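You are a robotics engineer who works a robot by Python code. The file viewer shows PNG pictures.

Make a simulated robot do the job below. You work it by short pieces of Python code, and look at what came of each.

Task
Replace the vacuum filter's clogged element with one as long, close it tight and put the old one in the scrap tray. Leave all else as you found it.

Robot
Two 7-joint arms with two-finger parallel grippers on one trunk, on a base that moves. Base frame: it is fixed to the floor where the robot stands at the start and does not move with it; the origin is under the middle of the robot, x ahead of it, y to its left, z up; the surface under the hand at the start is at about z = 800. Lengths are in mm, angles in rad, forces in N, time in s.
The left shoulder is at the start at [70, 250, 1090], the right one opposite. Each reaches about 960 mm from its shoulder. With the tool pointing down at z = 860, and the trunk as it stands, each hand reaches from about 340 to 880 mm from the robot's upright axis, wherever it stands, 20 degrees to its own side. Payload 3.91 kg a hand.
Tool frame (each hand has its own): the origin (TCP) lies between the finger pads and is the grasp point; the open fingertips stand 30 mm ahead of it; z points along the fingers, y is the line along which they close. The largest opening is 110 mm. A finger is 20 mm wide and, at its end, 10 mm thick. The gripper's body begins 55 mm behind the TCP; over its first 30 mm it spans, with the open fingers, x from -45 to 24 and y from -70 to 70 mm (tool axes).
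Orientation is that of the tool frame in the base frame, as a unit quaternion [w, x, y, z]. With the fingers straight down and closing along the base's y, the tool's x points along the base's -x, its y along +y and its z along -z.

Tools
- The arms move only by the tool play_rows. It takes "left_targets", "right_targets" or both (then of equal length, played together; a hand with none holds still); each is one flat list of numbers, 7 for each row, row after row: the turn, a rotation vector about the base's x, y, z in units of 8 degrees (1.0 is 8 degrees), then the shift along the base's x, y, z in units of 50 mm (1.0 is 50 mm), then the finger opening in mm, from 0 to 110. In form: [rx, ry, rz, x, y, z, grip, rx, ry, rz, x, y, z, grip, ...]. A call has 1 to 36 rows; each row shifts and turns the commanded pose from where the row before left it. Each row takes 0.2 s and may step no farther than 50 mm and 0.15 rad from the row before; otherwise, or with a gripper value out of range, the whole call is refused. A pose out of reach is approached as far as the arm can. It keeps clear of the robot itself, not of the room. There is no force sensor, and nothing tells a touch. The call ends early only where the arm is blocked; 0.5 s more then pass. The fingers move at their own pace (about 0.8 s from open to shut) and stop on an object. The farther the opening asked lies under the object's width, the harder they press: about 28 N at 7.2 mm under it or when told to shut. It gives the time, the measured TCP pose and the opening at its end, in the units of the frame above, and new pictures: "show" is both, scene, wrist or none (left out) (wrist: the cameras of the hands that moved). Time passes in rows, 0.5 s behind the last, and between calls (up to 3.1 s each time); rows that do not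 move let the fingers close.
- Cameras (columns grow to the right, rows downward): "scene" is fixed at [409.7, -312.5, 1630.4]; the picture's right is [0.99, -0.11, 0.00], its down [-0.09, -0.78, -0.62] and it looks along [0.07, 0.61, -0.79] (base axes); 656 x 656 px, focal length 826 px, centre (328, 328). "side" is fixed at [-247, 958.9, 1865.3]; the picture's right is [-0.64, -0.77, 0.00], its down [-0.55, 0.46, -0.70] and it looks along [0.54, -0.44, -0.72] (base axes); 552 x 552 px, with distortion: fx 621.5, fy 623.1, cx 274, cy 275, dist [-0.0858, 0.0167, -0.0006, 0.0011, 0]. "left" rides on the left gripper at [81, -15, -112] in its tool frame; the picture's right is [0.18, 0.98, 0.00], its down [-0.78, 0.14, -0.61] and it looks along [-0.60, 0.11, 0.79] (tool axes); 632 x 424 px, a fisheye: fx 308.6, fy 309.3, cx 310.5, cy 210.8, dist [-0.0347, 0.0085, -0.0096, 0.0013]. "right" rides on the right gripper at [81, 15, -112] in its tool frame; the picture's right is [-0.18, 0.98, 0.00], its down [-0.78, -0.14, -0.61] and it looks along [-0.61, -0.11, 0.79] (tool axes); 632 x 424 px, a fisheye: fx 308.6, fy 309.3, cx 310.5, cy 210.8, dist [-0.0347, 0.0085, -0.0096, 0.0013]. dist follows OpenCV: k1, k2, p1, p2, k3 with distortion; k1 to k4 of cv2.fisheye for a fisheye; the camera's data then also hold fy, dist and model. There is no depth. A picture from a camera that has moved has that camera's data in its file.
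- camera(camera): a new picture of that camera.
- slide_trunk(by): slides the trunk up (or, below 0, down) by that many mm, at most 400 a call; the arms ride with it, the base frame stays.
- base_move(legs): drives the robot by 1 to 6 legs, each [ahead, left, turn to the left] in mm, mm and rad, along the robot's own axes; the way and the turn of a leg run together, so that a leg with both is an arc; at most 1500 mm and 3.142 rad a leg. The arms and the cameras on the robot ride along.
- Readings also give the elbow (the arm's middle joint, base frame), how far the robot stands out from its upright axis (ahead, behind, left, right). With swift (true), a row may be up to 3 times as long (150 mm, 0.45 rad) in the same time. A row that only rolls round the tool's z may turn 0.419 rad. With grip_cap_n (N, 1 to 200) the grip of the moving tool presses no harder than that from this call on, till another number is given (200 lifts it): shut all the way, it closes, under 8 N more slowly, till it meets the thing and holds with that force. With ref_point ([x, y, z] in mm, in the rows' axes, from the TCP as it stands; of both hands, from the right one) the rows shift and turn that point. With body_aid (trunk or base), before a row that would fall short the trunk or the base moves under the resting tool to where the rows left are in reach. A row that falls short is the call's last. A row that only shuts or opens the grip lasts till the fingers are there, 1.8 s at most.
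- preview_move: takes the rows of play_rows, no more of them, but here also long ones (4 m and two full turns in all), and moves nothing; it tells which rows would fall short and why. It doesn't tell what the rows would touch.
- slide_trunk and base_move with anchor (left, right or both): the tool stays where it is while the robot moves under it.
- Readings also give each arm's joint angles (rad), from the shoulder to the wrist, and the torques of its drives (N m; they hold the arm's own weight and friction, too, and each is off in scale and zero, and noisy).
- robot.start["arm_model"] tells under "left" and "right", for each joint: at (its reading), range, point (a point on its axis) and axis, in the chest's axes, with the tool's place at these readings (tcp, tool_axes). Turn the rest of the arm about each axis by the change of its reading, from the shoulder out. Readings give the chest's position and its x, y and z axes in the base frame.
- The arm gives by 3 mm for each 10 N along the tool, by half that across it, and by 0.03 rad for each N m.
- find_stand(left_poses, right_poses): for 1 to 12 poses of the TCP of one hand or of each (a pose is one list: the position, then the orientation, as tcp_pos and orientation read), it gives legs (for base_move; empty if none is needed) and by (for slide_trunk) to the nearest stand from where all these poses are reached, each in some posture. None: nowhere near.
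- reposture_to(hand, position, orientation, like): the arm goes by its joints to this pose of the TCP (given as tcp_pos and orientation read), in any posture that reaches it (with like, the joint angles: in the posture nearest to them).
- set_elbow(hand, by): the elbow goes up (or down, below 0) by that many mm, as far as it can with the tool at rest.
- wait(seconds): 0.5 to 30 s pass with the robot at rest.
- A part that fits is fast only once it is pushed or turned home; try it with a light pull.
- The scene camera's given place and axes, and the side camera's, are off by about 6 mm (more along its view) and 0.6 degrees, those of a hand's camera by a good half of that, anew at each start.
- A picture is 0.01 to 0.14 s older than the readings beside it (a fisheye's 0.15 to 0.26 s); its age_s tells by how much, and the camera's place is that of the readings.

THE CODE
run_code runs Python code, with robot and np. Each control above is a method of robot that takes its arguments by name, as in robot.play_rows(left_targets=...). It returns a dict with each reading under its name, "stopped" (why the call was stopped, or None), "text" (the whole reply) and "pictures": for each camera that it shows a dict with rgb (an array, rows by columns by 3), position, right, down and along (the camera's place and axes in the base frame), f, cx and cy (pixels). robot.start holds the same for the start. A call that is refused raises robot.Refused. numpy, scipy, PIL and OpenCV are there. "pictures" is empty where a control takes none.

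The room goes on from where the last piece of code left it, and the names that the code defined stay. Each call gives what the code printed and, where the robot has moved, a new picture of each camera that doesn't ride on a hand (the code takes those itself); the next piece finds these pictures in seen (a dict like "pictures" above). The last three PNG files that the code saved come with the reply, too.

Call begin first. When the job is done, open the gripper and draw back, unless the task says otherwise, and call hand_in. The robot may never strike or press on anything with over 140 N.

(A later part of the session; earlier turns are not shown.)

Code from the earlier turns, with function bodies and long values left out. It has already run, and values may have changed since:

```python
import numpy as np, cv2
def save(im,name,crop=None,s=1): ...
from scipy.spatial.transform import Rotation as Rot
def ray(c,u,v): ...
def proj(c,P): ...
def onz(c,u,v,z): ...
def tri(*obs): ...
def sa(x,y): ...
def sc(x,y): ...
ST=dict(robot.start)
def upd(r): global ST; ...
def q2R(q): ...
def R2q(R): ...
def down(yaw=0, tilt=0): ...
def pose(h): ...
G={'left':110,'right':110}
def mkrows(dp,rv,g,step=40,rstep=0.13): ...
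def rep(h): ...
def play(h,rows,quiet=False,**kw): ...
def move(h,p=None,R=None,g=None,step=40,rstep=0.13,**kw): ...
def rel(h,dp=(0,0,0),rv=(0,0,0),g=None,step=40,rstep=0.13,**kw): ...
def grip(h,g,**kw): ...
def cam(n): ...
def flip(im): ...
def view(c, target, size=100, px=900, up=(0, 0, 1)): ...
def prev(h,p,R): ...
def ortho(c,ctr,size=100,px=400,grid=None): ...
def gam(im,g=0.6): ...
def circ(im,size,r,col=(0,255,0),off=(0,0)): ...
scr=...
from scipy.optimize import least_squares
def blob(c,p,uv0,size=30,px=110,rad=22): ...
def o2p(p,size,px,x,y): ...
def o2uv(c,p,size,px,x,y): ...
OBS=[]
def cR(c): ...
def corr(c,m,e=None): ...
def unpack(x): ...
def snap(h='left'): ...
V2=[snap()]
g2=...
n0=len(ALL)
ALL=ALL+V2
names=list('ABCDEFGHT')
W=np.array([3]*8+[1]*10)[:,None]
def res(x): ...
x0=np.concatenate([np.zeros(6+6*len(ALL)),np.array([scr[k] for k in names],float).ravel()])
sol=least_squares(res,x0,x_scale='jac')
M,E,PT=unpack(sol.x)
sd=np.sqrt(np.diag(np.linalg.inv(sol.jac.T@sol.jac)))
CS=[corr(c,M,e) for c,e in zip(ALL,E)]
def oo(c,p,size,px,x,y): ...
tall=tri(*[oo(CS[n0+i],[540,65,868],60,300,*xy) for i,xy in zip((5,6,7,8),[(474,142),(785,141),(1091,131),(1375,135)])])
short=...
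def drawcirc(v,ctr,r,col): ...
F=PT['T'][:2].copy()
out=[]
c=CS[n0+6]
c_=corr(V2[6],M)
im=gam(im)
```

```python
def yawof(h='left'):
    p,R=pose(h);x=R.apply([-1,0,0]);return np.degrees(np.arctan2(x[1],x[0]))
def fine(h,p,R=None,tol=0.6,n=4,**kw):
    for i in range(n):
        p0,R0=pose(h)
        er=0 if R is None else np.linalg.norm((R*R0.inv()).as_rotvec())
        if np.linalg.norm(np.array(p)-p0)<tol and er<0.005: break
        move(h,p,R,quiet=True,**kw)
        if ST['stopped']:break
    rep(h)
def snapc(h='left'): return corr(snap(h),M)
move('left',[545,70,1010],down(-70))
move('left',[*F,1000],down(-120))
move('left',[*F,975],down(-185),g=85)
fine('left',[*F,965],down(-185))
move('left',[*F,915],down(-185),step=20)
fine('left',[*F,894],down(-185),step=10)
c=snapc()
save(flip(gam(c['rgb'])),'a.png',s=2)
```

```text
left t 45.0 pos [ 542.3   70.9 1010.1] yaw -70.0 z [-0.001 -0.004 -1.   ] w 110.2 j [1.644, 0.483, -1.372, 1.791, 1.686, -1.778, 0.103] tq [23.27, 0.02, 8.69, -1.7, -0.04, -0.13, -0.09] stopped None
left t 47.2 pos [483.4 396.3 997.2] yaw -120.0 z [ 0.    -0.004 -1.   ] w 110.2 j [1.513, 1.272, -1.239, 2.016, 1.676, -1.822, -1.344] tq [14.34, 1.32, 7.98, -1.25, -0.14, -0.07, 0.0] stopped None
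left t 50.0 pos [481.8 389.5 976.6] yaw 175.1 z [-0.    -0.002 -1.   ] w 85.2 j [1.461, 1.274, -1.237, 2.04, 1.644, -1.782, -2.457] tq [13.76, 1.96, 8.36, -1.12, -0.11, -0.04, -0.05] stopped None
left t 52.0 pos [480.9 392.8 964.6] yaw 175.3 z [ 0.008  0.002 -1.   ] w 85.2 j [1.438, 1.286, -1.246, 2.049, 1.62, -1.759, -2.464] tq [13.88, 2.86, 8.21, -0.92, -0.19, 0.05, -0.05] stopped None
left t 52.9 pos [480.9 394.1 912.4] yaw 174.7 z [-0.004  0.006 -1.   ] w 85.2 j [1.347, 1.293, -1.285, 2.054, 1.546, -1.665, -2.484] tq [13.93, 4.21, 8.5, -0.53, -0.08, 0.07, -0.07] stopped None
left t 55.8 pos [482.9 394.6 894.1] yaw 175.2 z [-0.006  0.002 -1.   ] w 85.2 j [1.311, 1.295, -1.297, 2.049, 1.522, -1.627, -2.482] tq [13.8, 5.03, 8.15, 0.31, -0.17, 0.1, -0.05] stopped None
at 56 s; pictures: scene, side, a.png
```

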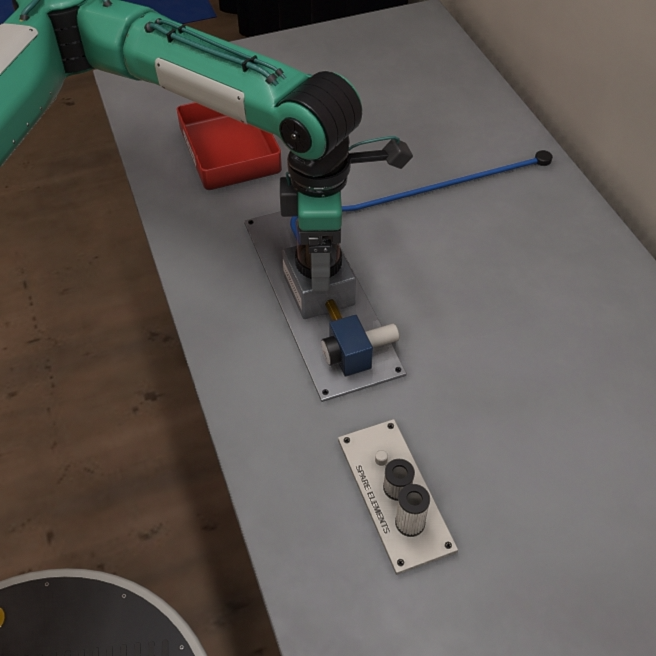

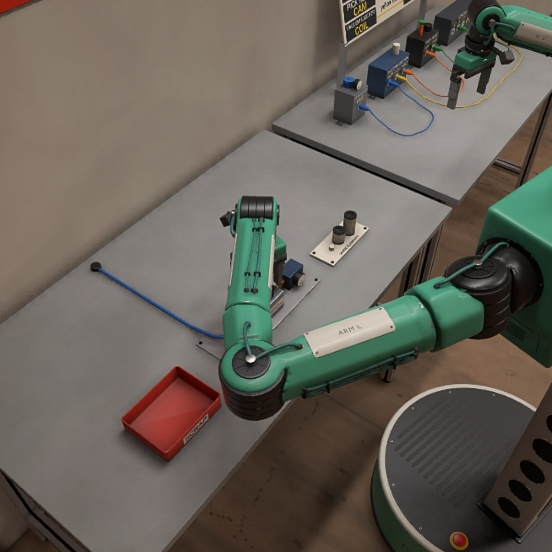

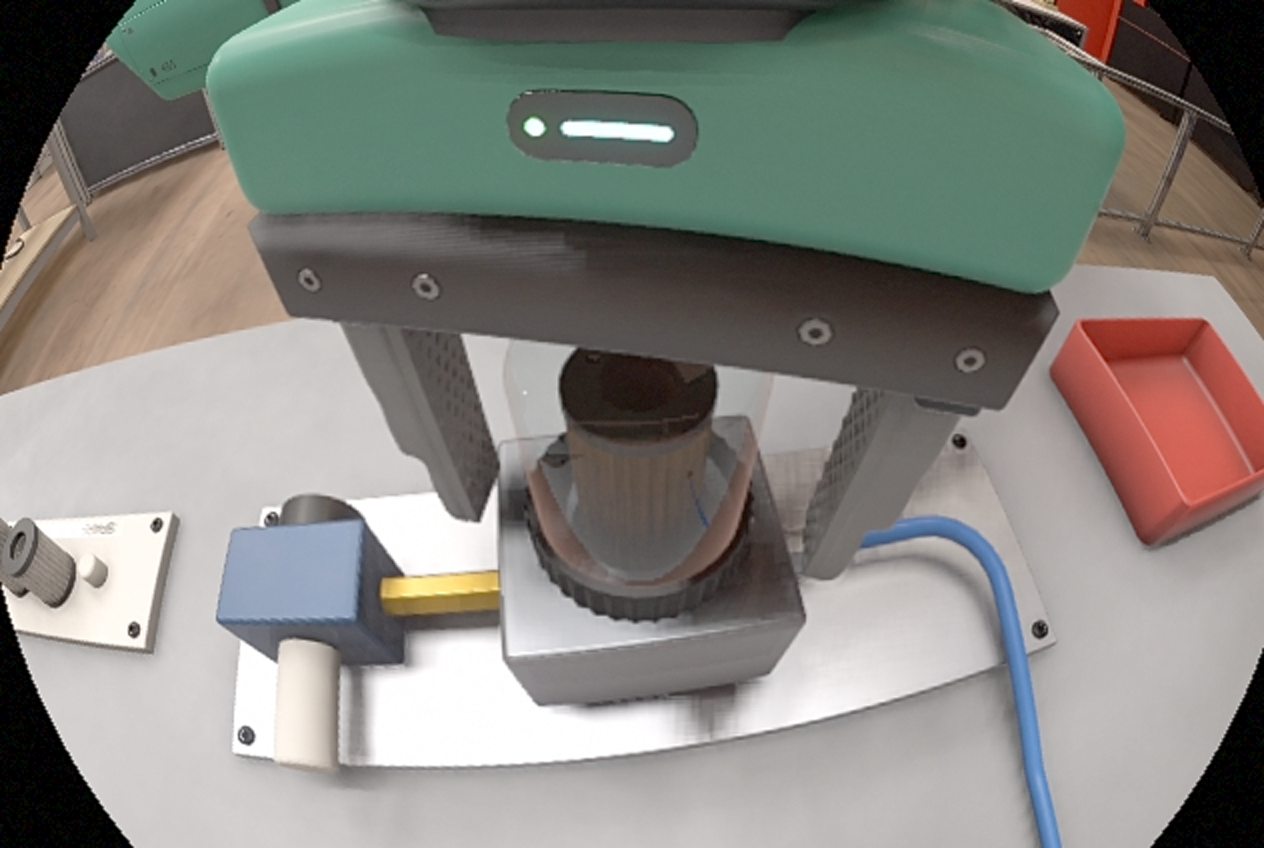

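```python
grip('left',0)
ca=snapc()
def turn(deg,dz=0,rstep=0.13,quiet=True):
    r=rel('left',(0,0,dz),(0,0,np.radians(deg)),rstep=rstep,quiet=True)
    print('t',ST['time_s'],'pos',ST['left_tcp_pos'],'yaw %.1f'%yawof(),'w',ST['left_width'],'j7',ST['left_joint angles'][6],'tq',ST['left_joint torques'],ST['stopped'])
for d in (3,3,4,10,20): turn(d,rstep=0.06)
cb=snapc()
save(np.vstack([flip(gam(x['rgb']))[150:380,180:460] for x in (ca,cb)]),'a.png',s=3)
```

```text
left t 57.4 pos [482.2 393.6 894.5] yaw 175.2 z [-0.008 -0.002 -1.   ] w 57.0 j [1.311, 1.293, -1.295, 2.049, 1.524, -1.627, -2.48] tq [13.81, 6.26, 8.18, -1.27, -0.55, -0.59, -0.08] stopped None
t 58.6 pos [482.4, 393.6, 894.6] yaw 177.5 w 56.9 j7 -2.442 tq [12.95, 6.08, 8.2, -2.23, -0.68, -0.08, 0.33] None
t 59.0 pos [482.4, 393.6, 893.8] yaw -179.7 w 56.4 j7 -2.393 tq [13.07, 6.3, 7.95, -1.73, -0.64, -0.12, 0.33] None
t 59.8 pos [482.4, 393.8, 893.8] yaw -175.4 w 56.5 j7 -2.316 tq [13.42, 6.66, 8.63, -1.5, -0.69, -0.48, 0.27] None
t 60.8 pos [482.3, 394.1, 893.8] yaw -165.4 w 56.5 j7 -2.142 tq [14.31, 5.46, 8.39, -0.39, -0.32, 0.02, 0.12] None
t 62.3 pos [482.5, 394.3, 895.2] yaw -144.7 w 56.5 j7 -1.784 tq [12.72, 5.81, 8.38, -0.37, -0.28, -0.17, -0.05] None
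at 63 s; pictures: scene, side, a.png
```

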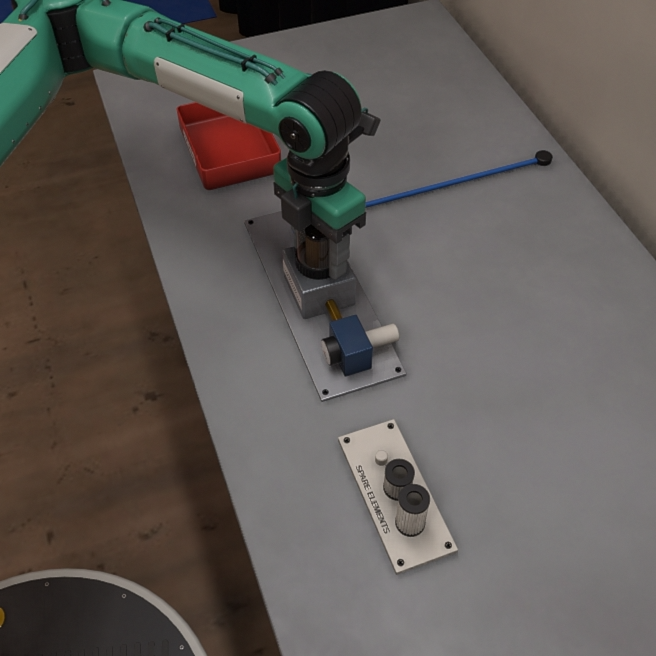

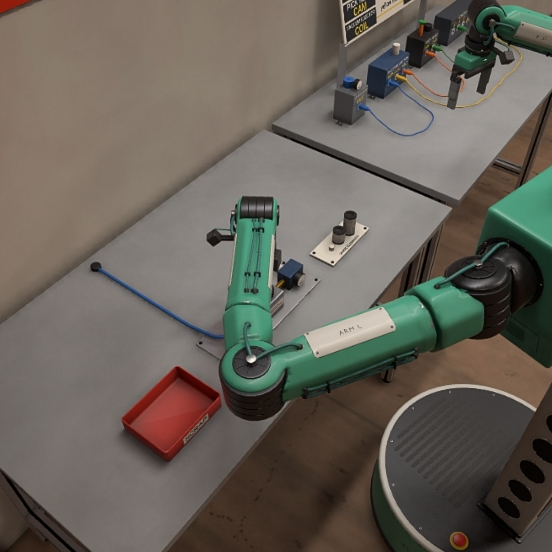

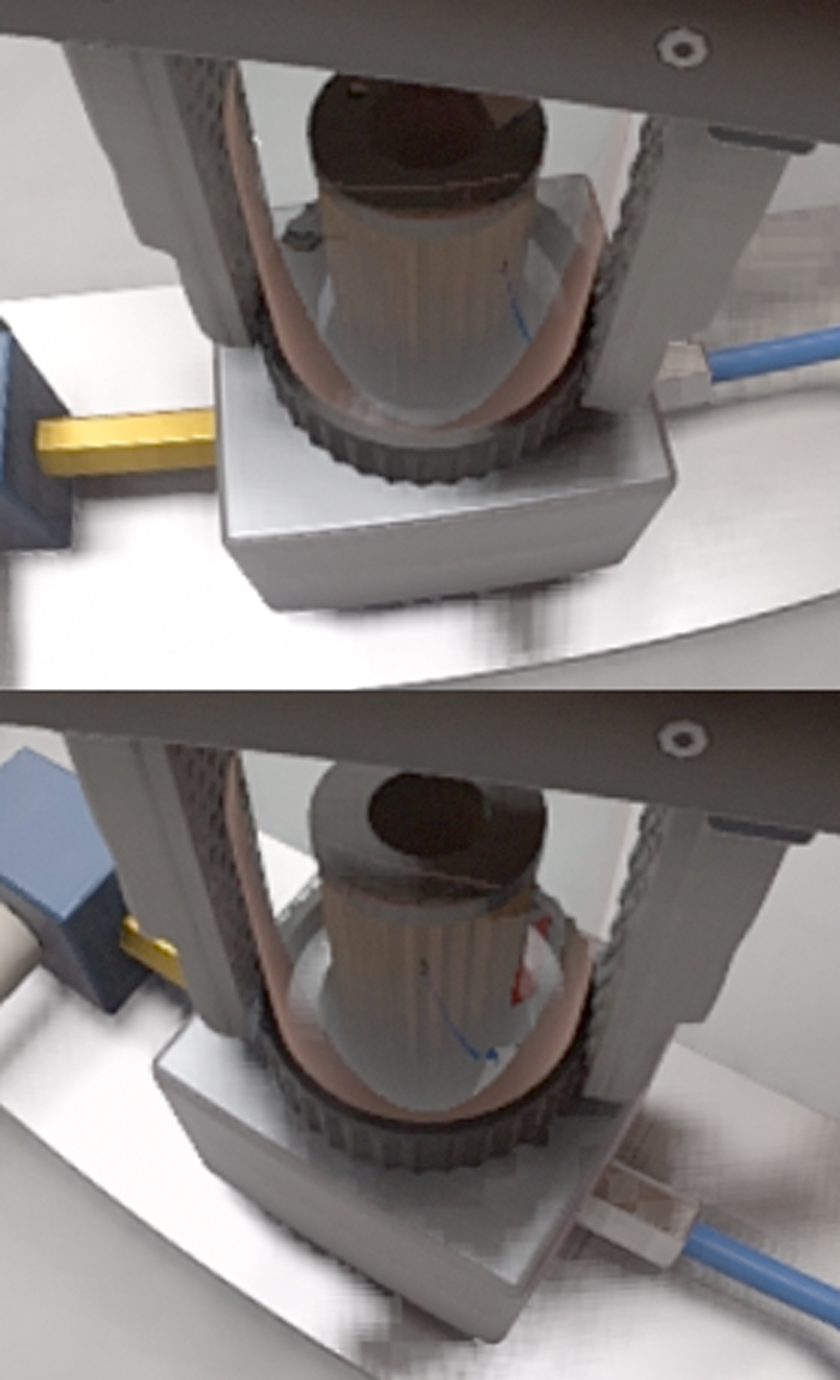

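```python
for i in range(6): turn(43,dz=0.35)
cc=snapc()
save(flip(gam(cc['rgb']))[150:380,180:460],'a.png',s=3)
```

```text
t 64.4 pos [481.6, 394.9, 894.9] yaw -101.6 w 56.5 j7 -1.03 tq [13.65, 1.82, 8.89, -0.92, -0.35, 0.76, 0.03] None
t 66.0 pos [480.4, 393.9, 895.3] yaw -58.8 w 56.5 j7 -0.281 tq [15.6, 1.47, 10.56, -2.13, -0.62, 1.26, -0.01] None
t 67.6 pos [478.3, 393.1, 895.8] yaw -15.6 w 56.5 j7 0.478 tq [15.68, 3.6, 10.5, -2.63, -1.48, 1.48, -0.08] None
t 69.2 pos [480.3, 392.3, 896.6] yaw 27.2 w 56.5 j7 1.225 tq [17.18, 5.17, 11.18, -4.13, -2.35, 0.93, 0.02] None
t 70.7 pos [480.4, 391.6, 895.9] yaw 70.1 w 56.5 j7 1.972 tq [16.89, 6.8, 11.59, -4.43, -2.46, 0.01, -0.07] None
t 72.2 pos [481.8, 391.4, 896.0] yaw 113.2 w 56.5 j7 2.724 tq [15.55, 6.81, 10.45, -3.58, -1.67, -0.78, -0.02] None
at 73 s; pictures: scene, side, a.png
```

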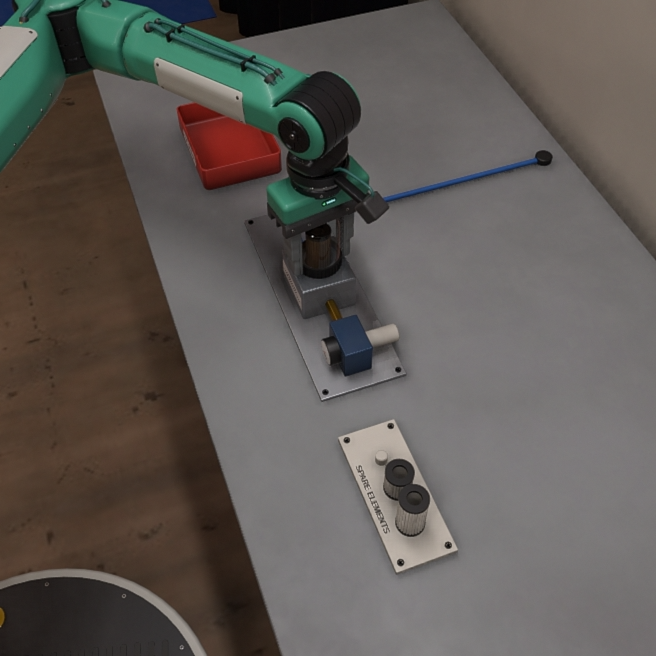

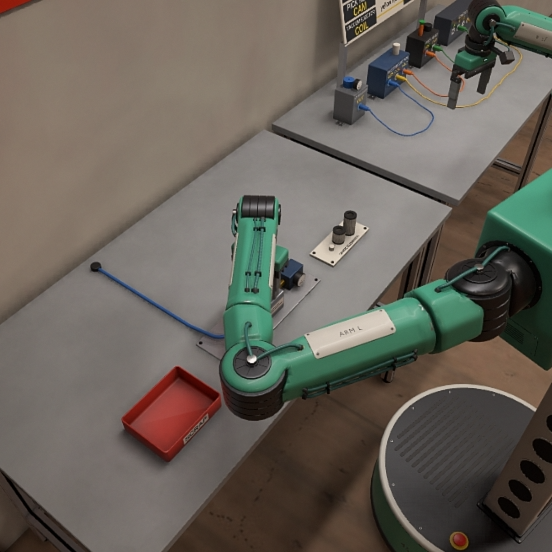

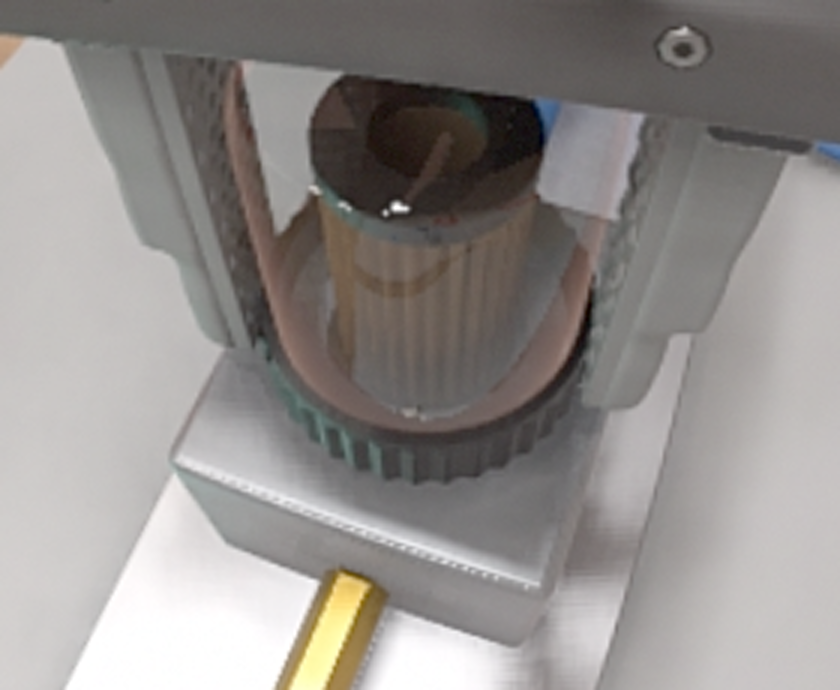

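```python
rep('left')
rel('left',(0,0,3))
upd(robot.wait(seconds=0.5));rep('left')
cd=snapc()
rel('left',(0,0,-3))
save(np.vstack([flip(gam(x['rgb']))[150:380,180:460] for x in (cc,cd)]),'a.png',s=3)
```

```text
left t 72.8 pos [481.8 391.4 896. ] yaw 113.3 z [-0.002 -0.006 -1.   ] w 56.5 j [1.374, 1.299, -1.342, 2.056, 1.545, -1.625, 2.726] tq [16.21, 6.97, 10.24, -3.35, -1.67, -0.83, -0.02] stopped None
left t 73.3 pos [481.8 391.4 896. ] yaw 113.3 z [-0.002 -0.006 -1.   ] w 56.5 j [1.374, 1.299, -1.342, 2.056, 1.545, -1.625, 2.728] tq [19.73, 7.69, 13.31, -3.91, -1.94, -0.62, -0.07] stopped None
left t 73.8 pos [481.8 391.4 896. ] yaw 113.3 z [-0.002 -0.006 -1.   ] w 56.5 j [1.374, 1.299, -1.342, 2.056, 1.545, -1.627, 2.728] tq [19.15, 7.83, 12.81, -4.17, -2.31, -0.29, -0.04] stopped None
left t 74.8 pos [481.8 391.4 896. ] yaw 113.3 z [-0.002 -0.006 -1.   ] w 56.5 j [1.372, 1.299, -1.34, 2.056, 1.545, -1.625, 2.728] tq [15.74, 7.56, 10.1, -3.37, -1.83, -0.38, -0.05] stopped None
at 75 s; pictures: scene, side, a.png
```

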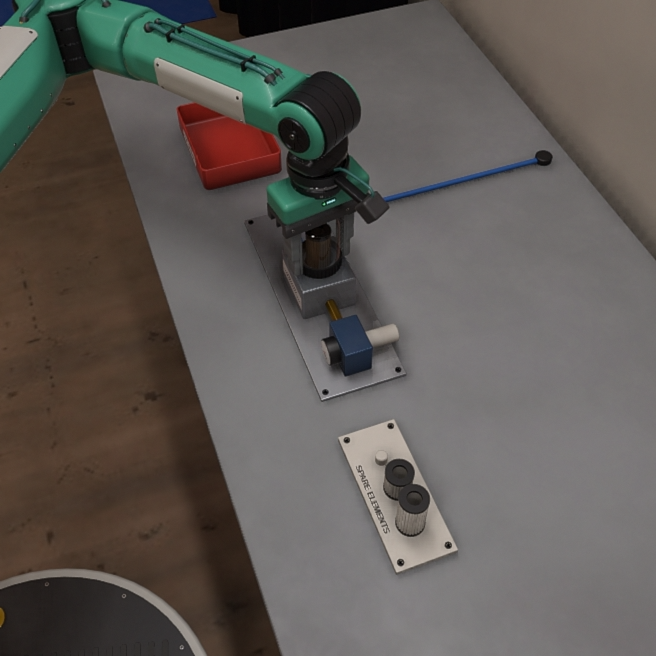

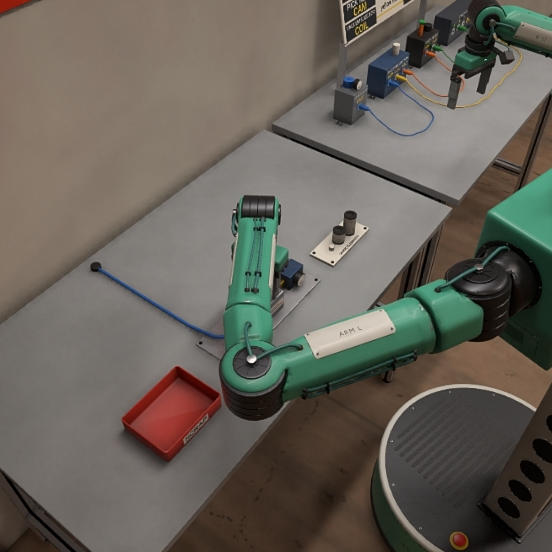

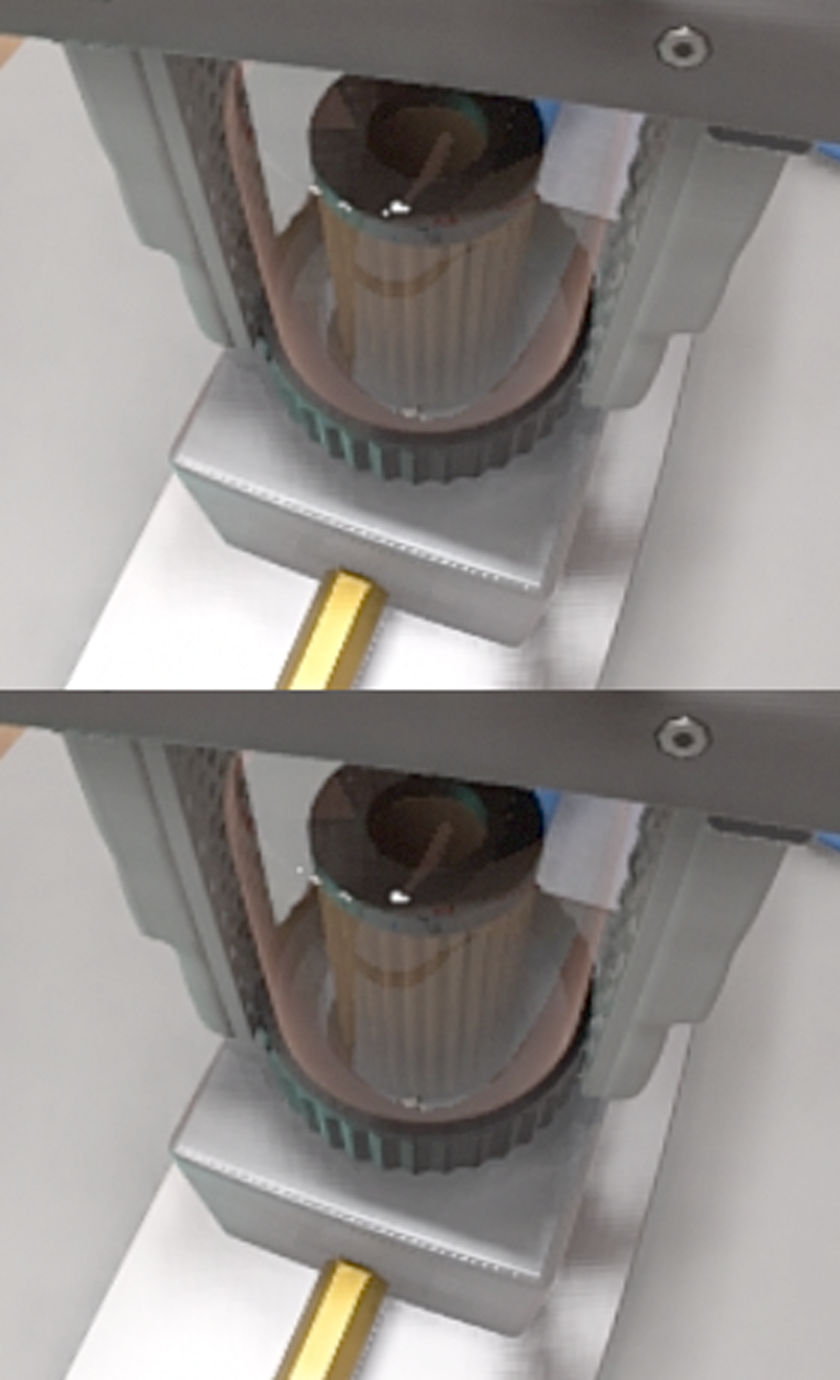

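```python
grip('left',80)
upd(robot.wait(seconds=0.5));rep('left')
AX=np.array([480.7,393.0])
rel('left',(0,0,0),(0,0,np.radians(-298)),rstep=0.3,quiet=True);upd(robot.wait(seconds=0.5));rep('left')
for i in range(3):
    move('left',[*AX,896],down(-185),quiet=True);upd(robot.wait(seconds=0.5));rep('left')
    if np.linalg.norm(pose('left')[0]-[*AX,896])<0.6:break
ce=snapc()
o=gam(ortho(ce,[*AX,877],80,800));circ(o,80,28.5);save(o,'a.png')
```

```text
left t 75.6 pos [483.3 394.8 897.4] yaw 113.4 z [-0.002  0.004 -1.   ] w 80.5 j [1.377, 1.299, -1.339, 2.051, 1.541, -1.635, 2.724] tq [14.1, 3.27, 7.9, -0.08, -0.15, -0.08, -0.08] stopped None
left t 76.1 pos [483.4 394.3 898.2] yaw 113.3 z [-0.002  0.004 -1.   ] w 80.5 j [1.377, 1.297, -1.339, 2.053, 1.541, -1.635, 2.726] tq [13.42, 3.34, 8.13, -0.67, -0.03, 0.02, -0.08] stopped None
left t 80.7 pos [484.1 395.1 898.2] yaw 175.3 z [-0.01   0.004 -1.   ] w 80.5 j [1.405, 1.293, -1.365, 2.044, 1.555, -1.641, -2.478] tq [14.2, 3.4, 8.2, -0.42, -0.11, 0.0, -0.02] stopped None
left t 81.7 pos [480.2 392.5 896.3] yaw 174.8 z [ 0.008 -0.    -1.   ] w 80.5 j [1.4, 1.306, -1.365, 2.066, 1.543, -1.621, -2.477] tq [13.02, 3.91, 8.11, -0.54, -0.06, -0.05, -0.02] stopped None
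left t 82.6 pos [479.5 392.7 895.4] yaw 174.7 z [-0.002 -0.002 -1.   ] w 80.5 j [1.4, 1.302, -1.365, 2.061, 1.55, -1.63, -2.478] tq [13.59, 3.45, 8.23, -0.33, -0.1, 0.05, -0.05] stopped None
left t 83.7 pos [481.1 394.4 895.6] yaw 175.3 z [-0.004  0.    -1.   ] w 80.5 j [1.4, 1.299, -1.365, 2.056, 1.55, -1.63, -2.473] tq [13.42, 3.38, 8.3, -0.39, -0.13, -0.01, -0.09] stopped None
at 84 s; pictures: scene, side, a.png
```

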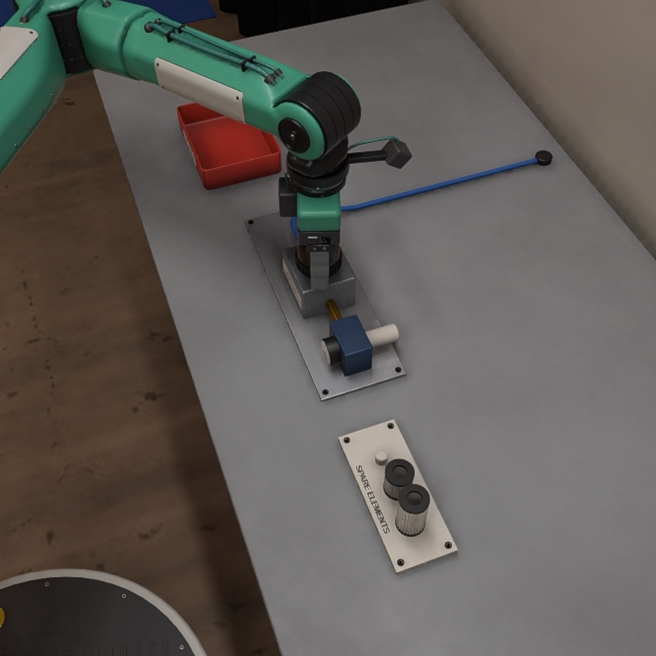

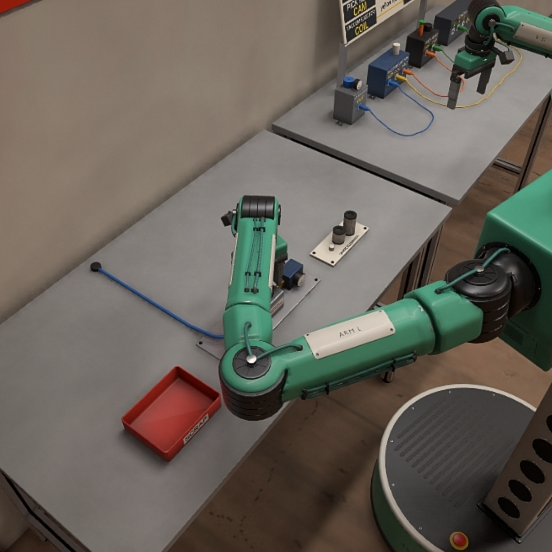

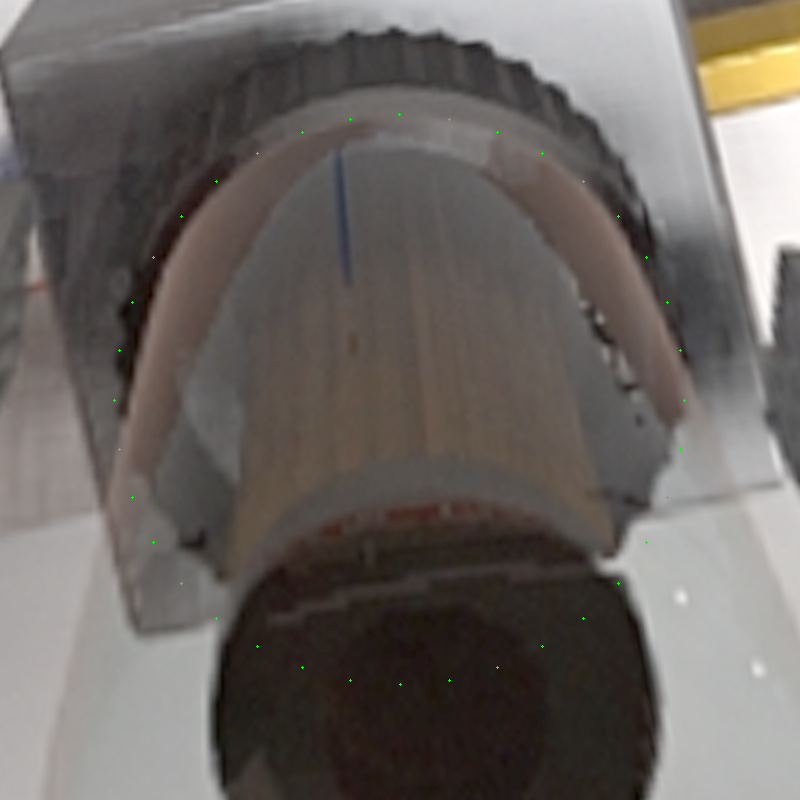

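```python
Ts=[];Rs=[]
for c in V2+[ca,cb,cc,ce]:
    Ts.append(c['R'].inv().apply(np.array(c['position'])-c['tcp']));Rs.append((c['R'].inv()*Rot.from_matrix(cR(c))))
for t,r in zip(Ts,Rs): print(t,(r*Rs[0].inv()).as_rotvec())
```

```text
[  82.82   -13.572 -111.056] [0. 0. 0.]
[  83.132  -13.482 -111.669] [-0.001  0.002  0.003]
[  81.669  -16.022 -112.697] [-0.     0.001  0.002]
[  79.683  -14.792 -111.984] [-0.    -0.003  0.   ]
[  80.126  -14.774 -111.252] [ 0.001  0.002 -0.   ]
[  80.083  -15.809 -109.8  ] [ 0.001 -0.002  0.   ]
[  79.255  -14.162 -110.592] [-0.001 -0.001  0.002]
[  81.312  -17.287 -112.713] [-0.004 -0.003  0.001]
[  81.395  -14.178 -110.742] [-0.001 -0.001  0.003]
[  79.449  -13.371 -111.866] [-0.    -0.002 -0.005]
[  80.995  -13.319 -110.892] [-0.001 -0.002 -0.005]
[  78.515  -14.192 -112.548] [ 0.001 -0.003 -0.005]
[  81.503  -12.378 -111.924] [-0.    -0.003 -0.003]
at 84 s; pictures: none, as the robot has not moved
```

```python
TC=np.array([81,-15,-112.])
RC=Rot.concatenate(Rs[:9]).mean()
print(RC.as_matrix())
def toolof(c):  # c: raw camera
    R=Rot.from_matrix(cR(c))*RC.inv();return np.array(c['position'])-R.apply(TC),R
def uncorr(c):
    R=cR(c)@Rot.from_rotvec(M[3:6]).as_matrix().T;d=dict(c);d['position']=c['position']-R@M[:3];d['right'],d['down'],d['along']=R.T;return d
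for c in (ca,cb,cc,cd,ce):
    p,R=toolof(uncorr(c));print(p,R.apply([0,0,1]),c['tcp'],p+R.apply([0,0,26]))
for c in V2: 
    p,R=toolof(c);print(p,R.apply([0,0,1]),c['tcp'])
```

```text
[[ 0.178 -0.775 -0.606]
 [ 0.984  0.14   0.11 ]
 [-0.    -0.616  0.788]]
[482.785 392.71  893.564] [-0.007 -0.001 -1.   ] [482.2 393.6 894.5] [482.61  392.677 867.565]
[484.785 394.715 893.372] [-0.    -0.005 -1.   ] [482.5 394.3 895.2] [484.784 394.597 867.372]
[481.682 391.874 895.885] [-0.001 -0.005 -1.   ] [481.8 391.4 896. ] [481.669 391.745 869.885]
[481.664 391.84  895.932] [-0.    -0.004 -1.   ] [481.8 391.4 896. ] [481.656 391.732 869.933]
[483.501 392.523 894.815] [-0.004  0.    -1.   ] [481.1 394.4 895.6] [483.4   392.535 868.815]
[480.497 396.265 985.599] [ 0.001 -0.001 -1.   ] [478.2 397.  986.6]
[ 482.069  395.392 1038.891] [-0.001 -0.002 -1.   ] [ 479.6  394.1 1039.4]
[ 480.472  396.953 1000.401] [-0.003  0.    -1.   ] [481.8 396.8 999.8]
[ 476.876  395.705 1039.669] [-0.004  0.002 -1.   ] [ 475.4  395.1 1039.5]
[ 500.113  301.218 1000.529] [-0.001  0.002 -1.   ] [ 499.6  300.9 1001.5]
[534.428 179.23  957.575] [ 0.002 -0.006 -1.   ] [533.2 179.9 959.7]
[544.327  69.471 946.553] [-0.003 -0.    -1.   ] [542.7  68.3 947.9]
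[546.556  71.618 961.329] [-0.     0.008 -1.   ] [544.6  71.7 960.4]
[546.724  70.476 961.656] [ 0.002  0.006 -1.   ] [546.2  69.9 962.9]
at 84 s; pictures: none, as the robot has not moved
```

```python
def find_screw(c,p,size=24,px=96):
    uv=proj(c,p)[0]
    if not(12<uv[0]<620 and 12<uv[1]<412) or np.hypot(uv[0]-310,uv[1]-211)>315: return None
    if (np.array(p)-c['position'])@c['along']<0: return None
    im=ortho(c,p,size,px).astype(np.float32).mean(2)
    Y,X=np.mgrid[-20:21,-20:21];t=cv2.GaussianBlur((np.hypot(X,Y)>15).astype(np.float32),(0,0),2)
    cc_=cv2.matchTemplate(im,t,cv2.TM_CCOEFF_NORMED);_,mx,_,loc=cv2.minMaxLoc(cc_)
    if mx<0.85: return None
    x,y=loc[0]+20,loc[1]+20
    q=o2p(p,size,px,x,y)
    return blob(c,q,(54.5,54.5))
def locate(c,verbose=True):
    ob={k:find_screw(c,PT[k]) for k in 'ABCDEFGH'};ob={k:v for k,v in ob.items() if v is not None}
    def f(e):
        d=corr(c,np.zeros(6),e)
        return np.concatenate([(proj(d,PT[k])[0]-uv)/0.1 for k,uv in ob.items()]+[e[:3]/1.5,e[3:]/0.004])
    s=least_squares(f,np.zeros(6),loss='soft_l1',f_scale=2)
    d=corr(c,np.zeros(6),s.x);p,R=toolof(uncorr(d));d['p'],d['Rt']=p,R
    if verbose: print(''.join(ob),'res %.2f'%(np.abs(s.fun[:-6]).max()*.1 if ob else -1),'tool',p.round(2),'z',R.apply([0,0,1]).round(4),'read',c['tcp'])
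    return d
for c in (ca,cb,cc,cd,ce):
    d=locate(c);print('   collar pt',d['p']+d['Rt'].apply([0,0,26]))
for c in V2: locate(corr(c,M))
```

```text
BCDEF res 0.16 tool [483.9  393.31 893.96] z [-0.01  -0.002 -1.   ] read [482.2 393.6 894.5]
   collar pt [483.64  393.251 867.966]
BDFH res 0.08 tool [483.77 394.91 894.21] z [-0.002 -0.005 -1.   ] read [482.5 394.3 895.2]
   collar pt [483.713 394.778 868.208]
 res -1.00 tool [481.68 391.87 895.88] z [-0.001 -0.005 -1.   ] read [481.8 391.4 896. ]
   collar pt [481.669 391.745 869.885]
 res -1.00 tool [481.66 391.84 895.93] z [-0.    -0.004 -1.   ] read [481.8 391.4 896. ]
   collar pt [481.656 391.732 869.933]
BCDEF res 0.09 tool [482.84 393.1  895.2 ] z [-0.007  0.001 -1.   ] read [481.1 394.4 895.6]
   collar pt [482.653 393.118 869.201]
BCDEFH res 0.06 tool [480.38 396.36 985.49] z [ 0.001 -0.    -1.   ] read [478.2 397.  986.6]
ABEF res 0.12 tool [ 481.56  394.19 1038.44] z [ 0.    -0.002 -1.   ] read [ 479.6  394.1 1039.4]
ABE res 0.02 tool [480.62 396.75 999.71] z [-0.004  0.001 -1.   ] read [481.8 396.8 999.8]
ABCDEFG res 0.11 tool [ 476.98  396.04 1039.4 ] z [-0.005  0.001 -1.   ] read [ 475.4  395.1 1039.5]
ABCDEFG res 0.09 tool [ 500.72  301.34 1001.15] z [-0.001  0.002 -1.   ] read [ 499.6  300.9 1001.5]
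ABDEFG res 0.06 tool [534.03 179.46 958.24] z [ 0.003 -0.005 -1.   ] read [533.2 179.9 959.7]
ABDEFGH res 0.16 tool [544.15  68.72 947.21] z [-0.003 -0.001 -1.   ] read [542.7  68.3 947.9]
AEFGH res 0.06 tool [546.19  71.79 960.89] z [-0.001  0.008 -1.   ] read [544.6  71.7 960.4]
GH res 0.01 tool [546.78  70.87 961.05] z [ 0.002  0.007 -1.   ] read [546.2  69.9 962.9]
at 84 s; pictures: none, as the robot has not moved
```

```python
d=locate(ce);CMD=[d['p'].copy(),d['Rt']]
_play=play
def play(h,rows,quiet=False,**kw):
    r=_play(h,rows,quiet=True,**kw)
    if h=='left':
        if r['stopped']: CMD[:]=list(pose(h))
        else:
            for row in rows:
                CMD[0]=CMD[0]+50*np.array(row[3:6]);CMD[1]=Rot.from_rotvec(np.radians(8*np.array(row[:3])))*CMD[1]
    if not quiet: rep(h)
    return r
def go(p=None,R=None,g=None,step=40,rstep=0.13,quiet=False,**kw):
    dp=np.zeros(3) if p is None else np.array(p,float)-CMD[0]
    rv=np.zeros(3) if R is None else (R*CMD[1].inv()).as_rotvec()
    return play('left',mkrows(dp,rv,G['left'] if g is None else g,step,rstep),quiet=quiet,**kw)
def loc(sync=0):
    d=locate(snapc());print('    cmd',CMD[0].round(2),'diff',(d['p']-CMD[0]).round(2),(d['Rt']*CMD[1].inv()).as_rotvec().round(4))
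    if sync:
        CMD[0]=CMD[0]+sync*(d['p']-CMD[0]);CMD[1]=Rot.from_rotvec(sync*(d['Rt']*CMD[1].inv()).as_rotvec())*CMD[1]
    return d
# joint-torque force estimate
AM=robot.start['arm_model']['left']
def jac():
    q=np.array(ST['left_joint angles'])-AM['at'];pts=np.array(AM['point'],float);ax=np.array(AM['axis'],float);t=np.array(AM['tcp'],float)
    for i in range(7):
        R=Rot.from_rotvec(ax[i]/np.linalg.norm(ax[i])*q[i]);o=pts[i].copy()
        t=o+R.apply(t-o)
        if i<6: pts[i+1:]=o+R.apply(pts[i+1:]-o);ax[i+1:]=R.apply(ax[i+1:])
    return np.vstack([np.cross(ax,(t-pts)/1000).T,ax.T])
def tq(n=2):
    T=[]
    for i in range(n): upd(robot.wait(seconds=0.5));T.append(ST['left_joint torques'])
    return np.mean(T,0)
def force(T,T0):
    J=jac();w=1/np.array([.6,.6,.4,.5,.15,.15,.05])
    A=np.vstack([J.T*w[:,None],np.diag([0,0,0,1/.3,1/.3,0])]);b=np.concatenate([(np.array(T)-T0)*w,np.zeros(6)])
    return -np.linalg.lstsq(A,b,rcond=None)[0]   # wrench of the room on the tool
go([*F,895.5],down(-185));d=loc(0.5)
T0=tq(4)
grip('left',0);print(force(tq(),T0))
def pull(dz=2.5):
    rel('left',(0,0,dz),quiet=True);f=force(tq(),T0);z=ST['left_tcp_pos'][2];rel('left',(0,0,-dz),quiet=True);print('  pull',f.round(1),'z',z);return f
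for i in range(2):
    turn(50,dz=0.3);print(force(tq(),T0).round(1));pull()
```

```text
BCDEF res 0.09 tool [482.84 393.1  895.2 ] z [-0.007  0.001 -1.   ] read [481.1 394.4 895.6]
left t 84.7 pos [480.8 394.7 895.7] yaw 175.3 z [ 0.002 -0.    -1.   ] w 80.5 j [1.398, 1.304, -1.363, 2.059, 1.545, -1.623, -2.473] tq [12.85, 4.05, 8.12, 0.04, -0.15, 0.12, -0.06] stopped None
BCDEF res 0.08 tool [482.47 393.5  895.23] z [ 0.002 -0.001 -1.   ] read [480.8 394.8 895.7]
    cmd [482.11 393.56 895.5 ] diff [ 0.36 -0.05 -0.27] [-0.001 -0.002  0.004]
left t 88.5 pos [480.1 391.9 896.9] yaw 175.2 z [-0.    -0.002 -1.   ] w 56.3 j [1.398, 1.304, -1.361, 2.059, 1.55, -1.625, -2.475] tq [13.32, 4.34, 8.04, -0.97, -0.26, -0.28, -0.01] stopped None
[ 0.233 -1.779 -0.853  0.01  -0.007 -0.013]
t 91.2 pos [480.1, 391.9, 897.2] yaw -135.0 w 56.3 j7 -1.606 tq [13.21, 4.41, 8.34, -0.98, -0.28, -0.27, -0.01] None
[ 0.8 -2.3 -1.1  0.1  0.   0. ]
  pull [ 0.6 -3.3 -6.4  0.1  0.1  0.1] z 897.2
t 95.8 pos [481.0, 393.5, 897.0] yaw -85.1 w 56.3 j7 -0.731 tq [12.84, 4.07, 8.38, -1.07, -0.16, -0.19, -0.03] None
[-0.3 -1.6 -0.7 -0.  -0.1  0. ]
  pull [-0.2 -2.7 -6.4  0.  -0.1  0. ] z 897.0
at 99 s; pictures: scene, side
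```

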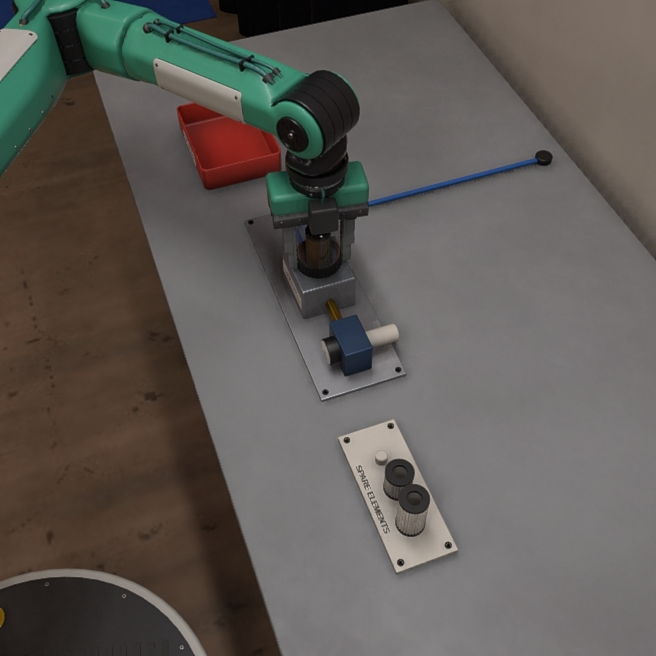

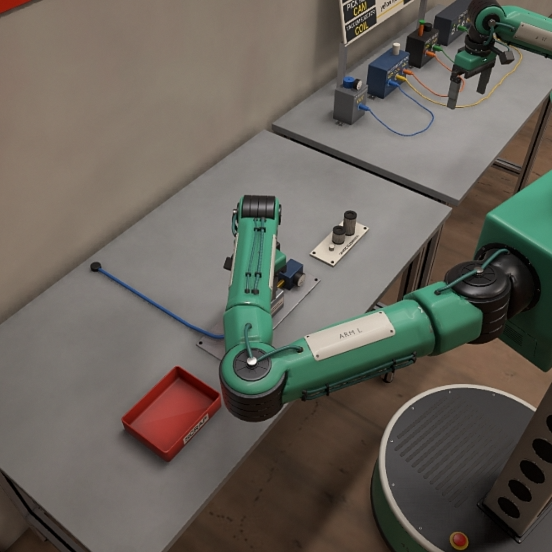

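```python
TOT=398
for i in range(4):
    turn(50,dz=0.3);TOT+=50;print(TOT,force(tq(),T0).round(1));f=pull()
    if f[2]>-2.5: break
d=loc()
save(flip(gam(d['rgb']))[150:380,180:460],'a.png',s=3)
```

```text
t 100.3 pos [481.0, 393.5, 897.3] yaw -35.0 w 56.3 j7 0.141 tq [12.69, 3.88, 8.07, -0.84, -0.34, -0.29, -0.02] None
448 [-0.1 -1.1 -0.6 -0.  -0.1  0. ]
  pull [-0.4 -2.4 -6.1 -0.  -0.2  0.1] z 897.3
t 104.9 pos [481.0, 393.5, 897.5] yaw 15.2 w 56.3 j7 1.014 tq [11.84, 3.93, 7.47, -0.87, -0.15, -0.23, 0.0] None
498 [ 0.3 -1.4  1.8  0.1 -0.  -0. ]
  pull [ 0.6 -2.  -3.7  0.   0.   0. ] z 898.4
t 109.4 pos [481.1, 393.3, 898.6] yaw 64.7 w 56.3 j7 1.88 tq [10.91, 2.58, 6.71, -0.72, -0.12, -0.08, -0.01] None
548 [-0.6  0.   4.2 -0.  -0.1 -0. ]
  pull [-0.5 -1.5 -3.8 -0.  -0.1 -0. ] z 898.6
t 114.2 pos [481.1, 393.4, 898.9] yaw 114.9 w 56.3 j7 2.754 tq [11.38, 3.34, 6.86, -0.89, -0.32, -0.07, 0.0] None
598 [-0.6 -0.7  3.8  0.  -0.1 -0. ]
  pull [ 0.3 -1.6 -0.9  0.   0.   0. ] z 898.9
 res -1.00 tool [481.19 394.15 898.15] z [ 0.    -0.005 -1.   ] read [481.1 393.4 898.9]
    cmd [482.29 393.53 897.17] diff [-1.1   0.62  0.99] [-0.004 -0.    -0.004]
at 118 s; pictures: scene, side, a.png
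```

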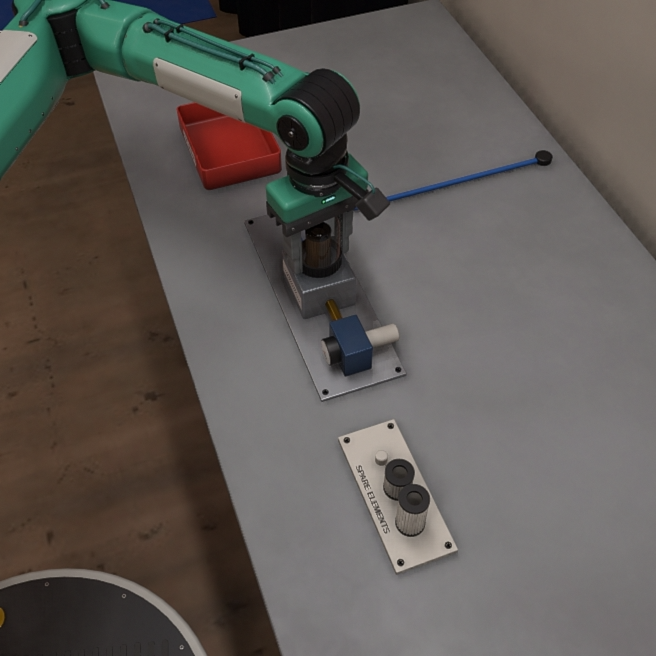

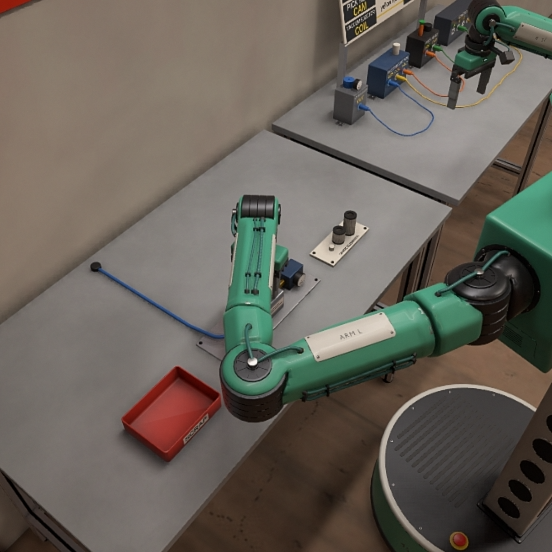

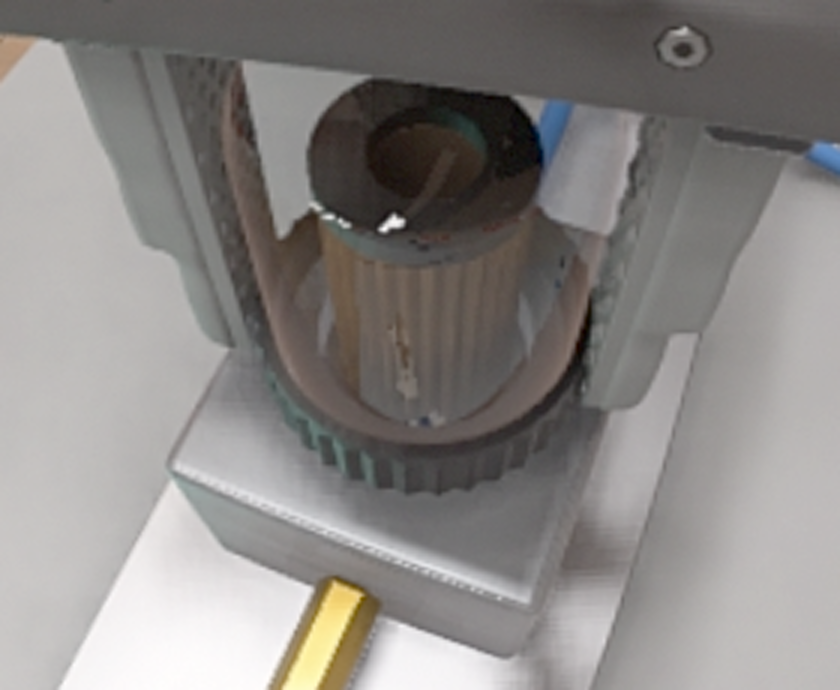

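```python
rel('left',(0,0,5));print(force(tq(),T0).round(1));rep('left')
```

```text
left t 118.0 pos [481.1 393.4 898.9] yaw 114.9 z [-0.    -0.004 -1.   ] w 56.3 j [1.415, 1.304, -1.358, 2.059, 1.564, -1.642, 2.756] tq [16.34, 4.68, 10.66, -0.99, -0.43, -0.29, -0.07] stopped None
[ 0.4 -2.7 -8.6  0.1 -0.   0. ]
left t 119.0 pos [481.1 393.4 898.9] yaw 114.9 z [-0.    -0.004 -1.   ] w 56.3 j [1.415, 1.304, -1.358, 2.059, 1.564, -1.641, 2.756] tq [16.69, 4.78, 10.89, -1.09, -0.36, -0.36, -0.12] stopped None
at 119 s; pictures: scene, side
```

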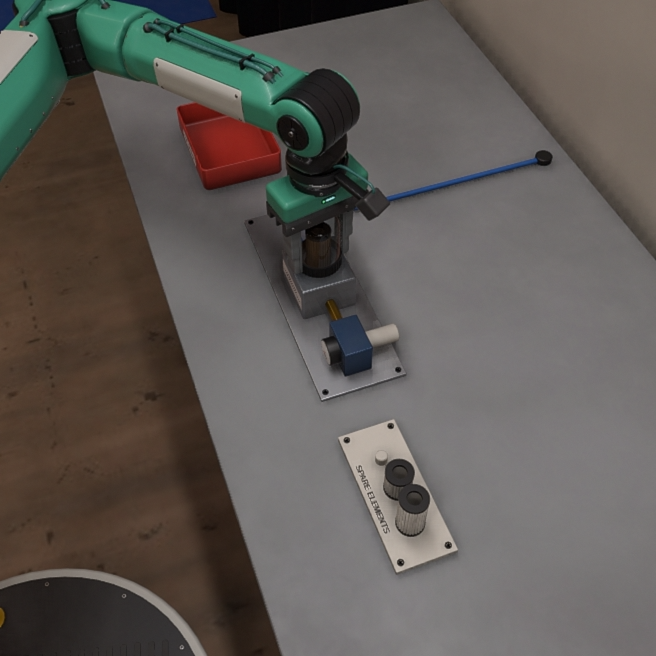

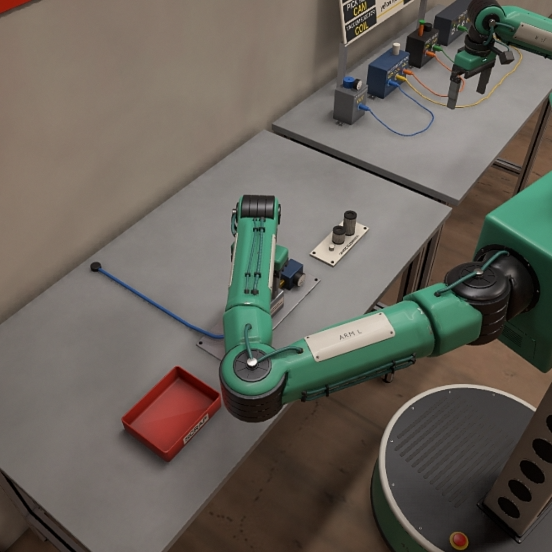

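```python
rel('left',(0,0,-3.5),quiet=True)
grip('left',80,quiet=True)
rel('left',(0,0,0),(0,0,np.radians(-300)),rstep=0.3,quiet=True)
go([*F,897.5],down(-185),quiet=True);d=loc(0.6);go([*F,897.5],down(-185),quiet=True)
T0=tq(4)
grip('left',0);print(force(tq(),T0))
for i in range(6):
    turn(45,dz=0.38);TOT+=45;f0=force(tq(),T0);print(TOT,f0.round(1));f=pull(3)
    if f[2]-f0[2]>-3.5: break
```

```text
BCDEF res 0.09 tool [481.45 393.8  896.01] z [-0.001 -0.002 -1.   ] read [480.  393.4 896.6]
    cmd [482.11 393.56 897.5 ] diff [-0.65  0.25 -1.49] [-0.002  0.001  0.   ]
left t 129.1 pos [480.  393.6 897.3] yaw 174.8 z [ 0.004 -0.002 -1.   ] w 56.4 j [1.354, 1.302, -1.311, 2.061, 1.541, -1.637, -2.48] tq [13.23, 4.14, 8.0, -0.1, 0.3, -0.05, -0.03] stopped None
[ 1.531  1.675  0.025  0.018  0.018 -0.047]
t 131.8 pos [480.1, 393.4, 897.6] yaw -140.1 w 56.4 j7 -1.693 tq [14.29, 5.51, 9.29, -1.15, -0.38, -0.32, -0.04] None
643 [ 0.8 -2.7 -3.9  0.1  0.1  0. ]
  pull [  1.3  -3.6 -10.    0.1   0.1   0. ] z 897.6
t 136.4 pos [480.2, 393.3, 897.8] yaw -95.2 w 56.4 j7 -0.908 tq [14.35, 5.56, 9.38, -1.01, -0.41, -0.34, -0.01] None
688 [ 0.8 -2.4 -4.   0.   0.  -0. ]
  pull [  1.1  -3.5 -10.4   0.1   0.    0.1] z 897.8
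t 141.2 pos [481.1, 392.6, 900.8] yaw -50.2 w 56.4 j7 -0.122 tq [13.34, 3.49, 8.28, -0.27, 0.0, -0.11, -0.1] None
733 [ 0.7  1.3 -0.3 -0.1 -0.1  0. ]
  pull [-0.3  0.7 -0.7 -0.1 -0.1 -0. ] z 903.4
at 144 s; pictures: scene, side
```

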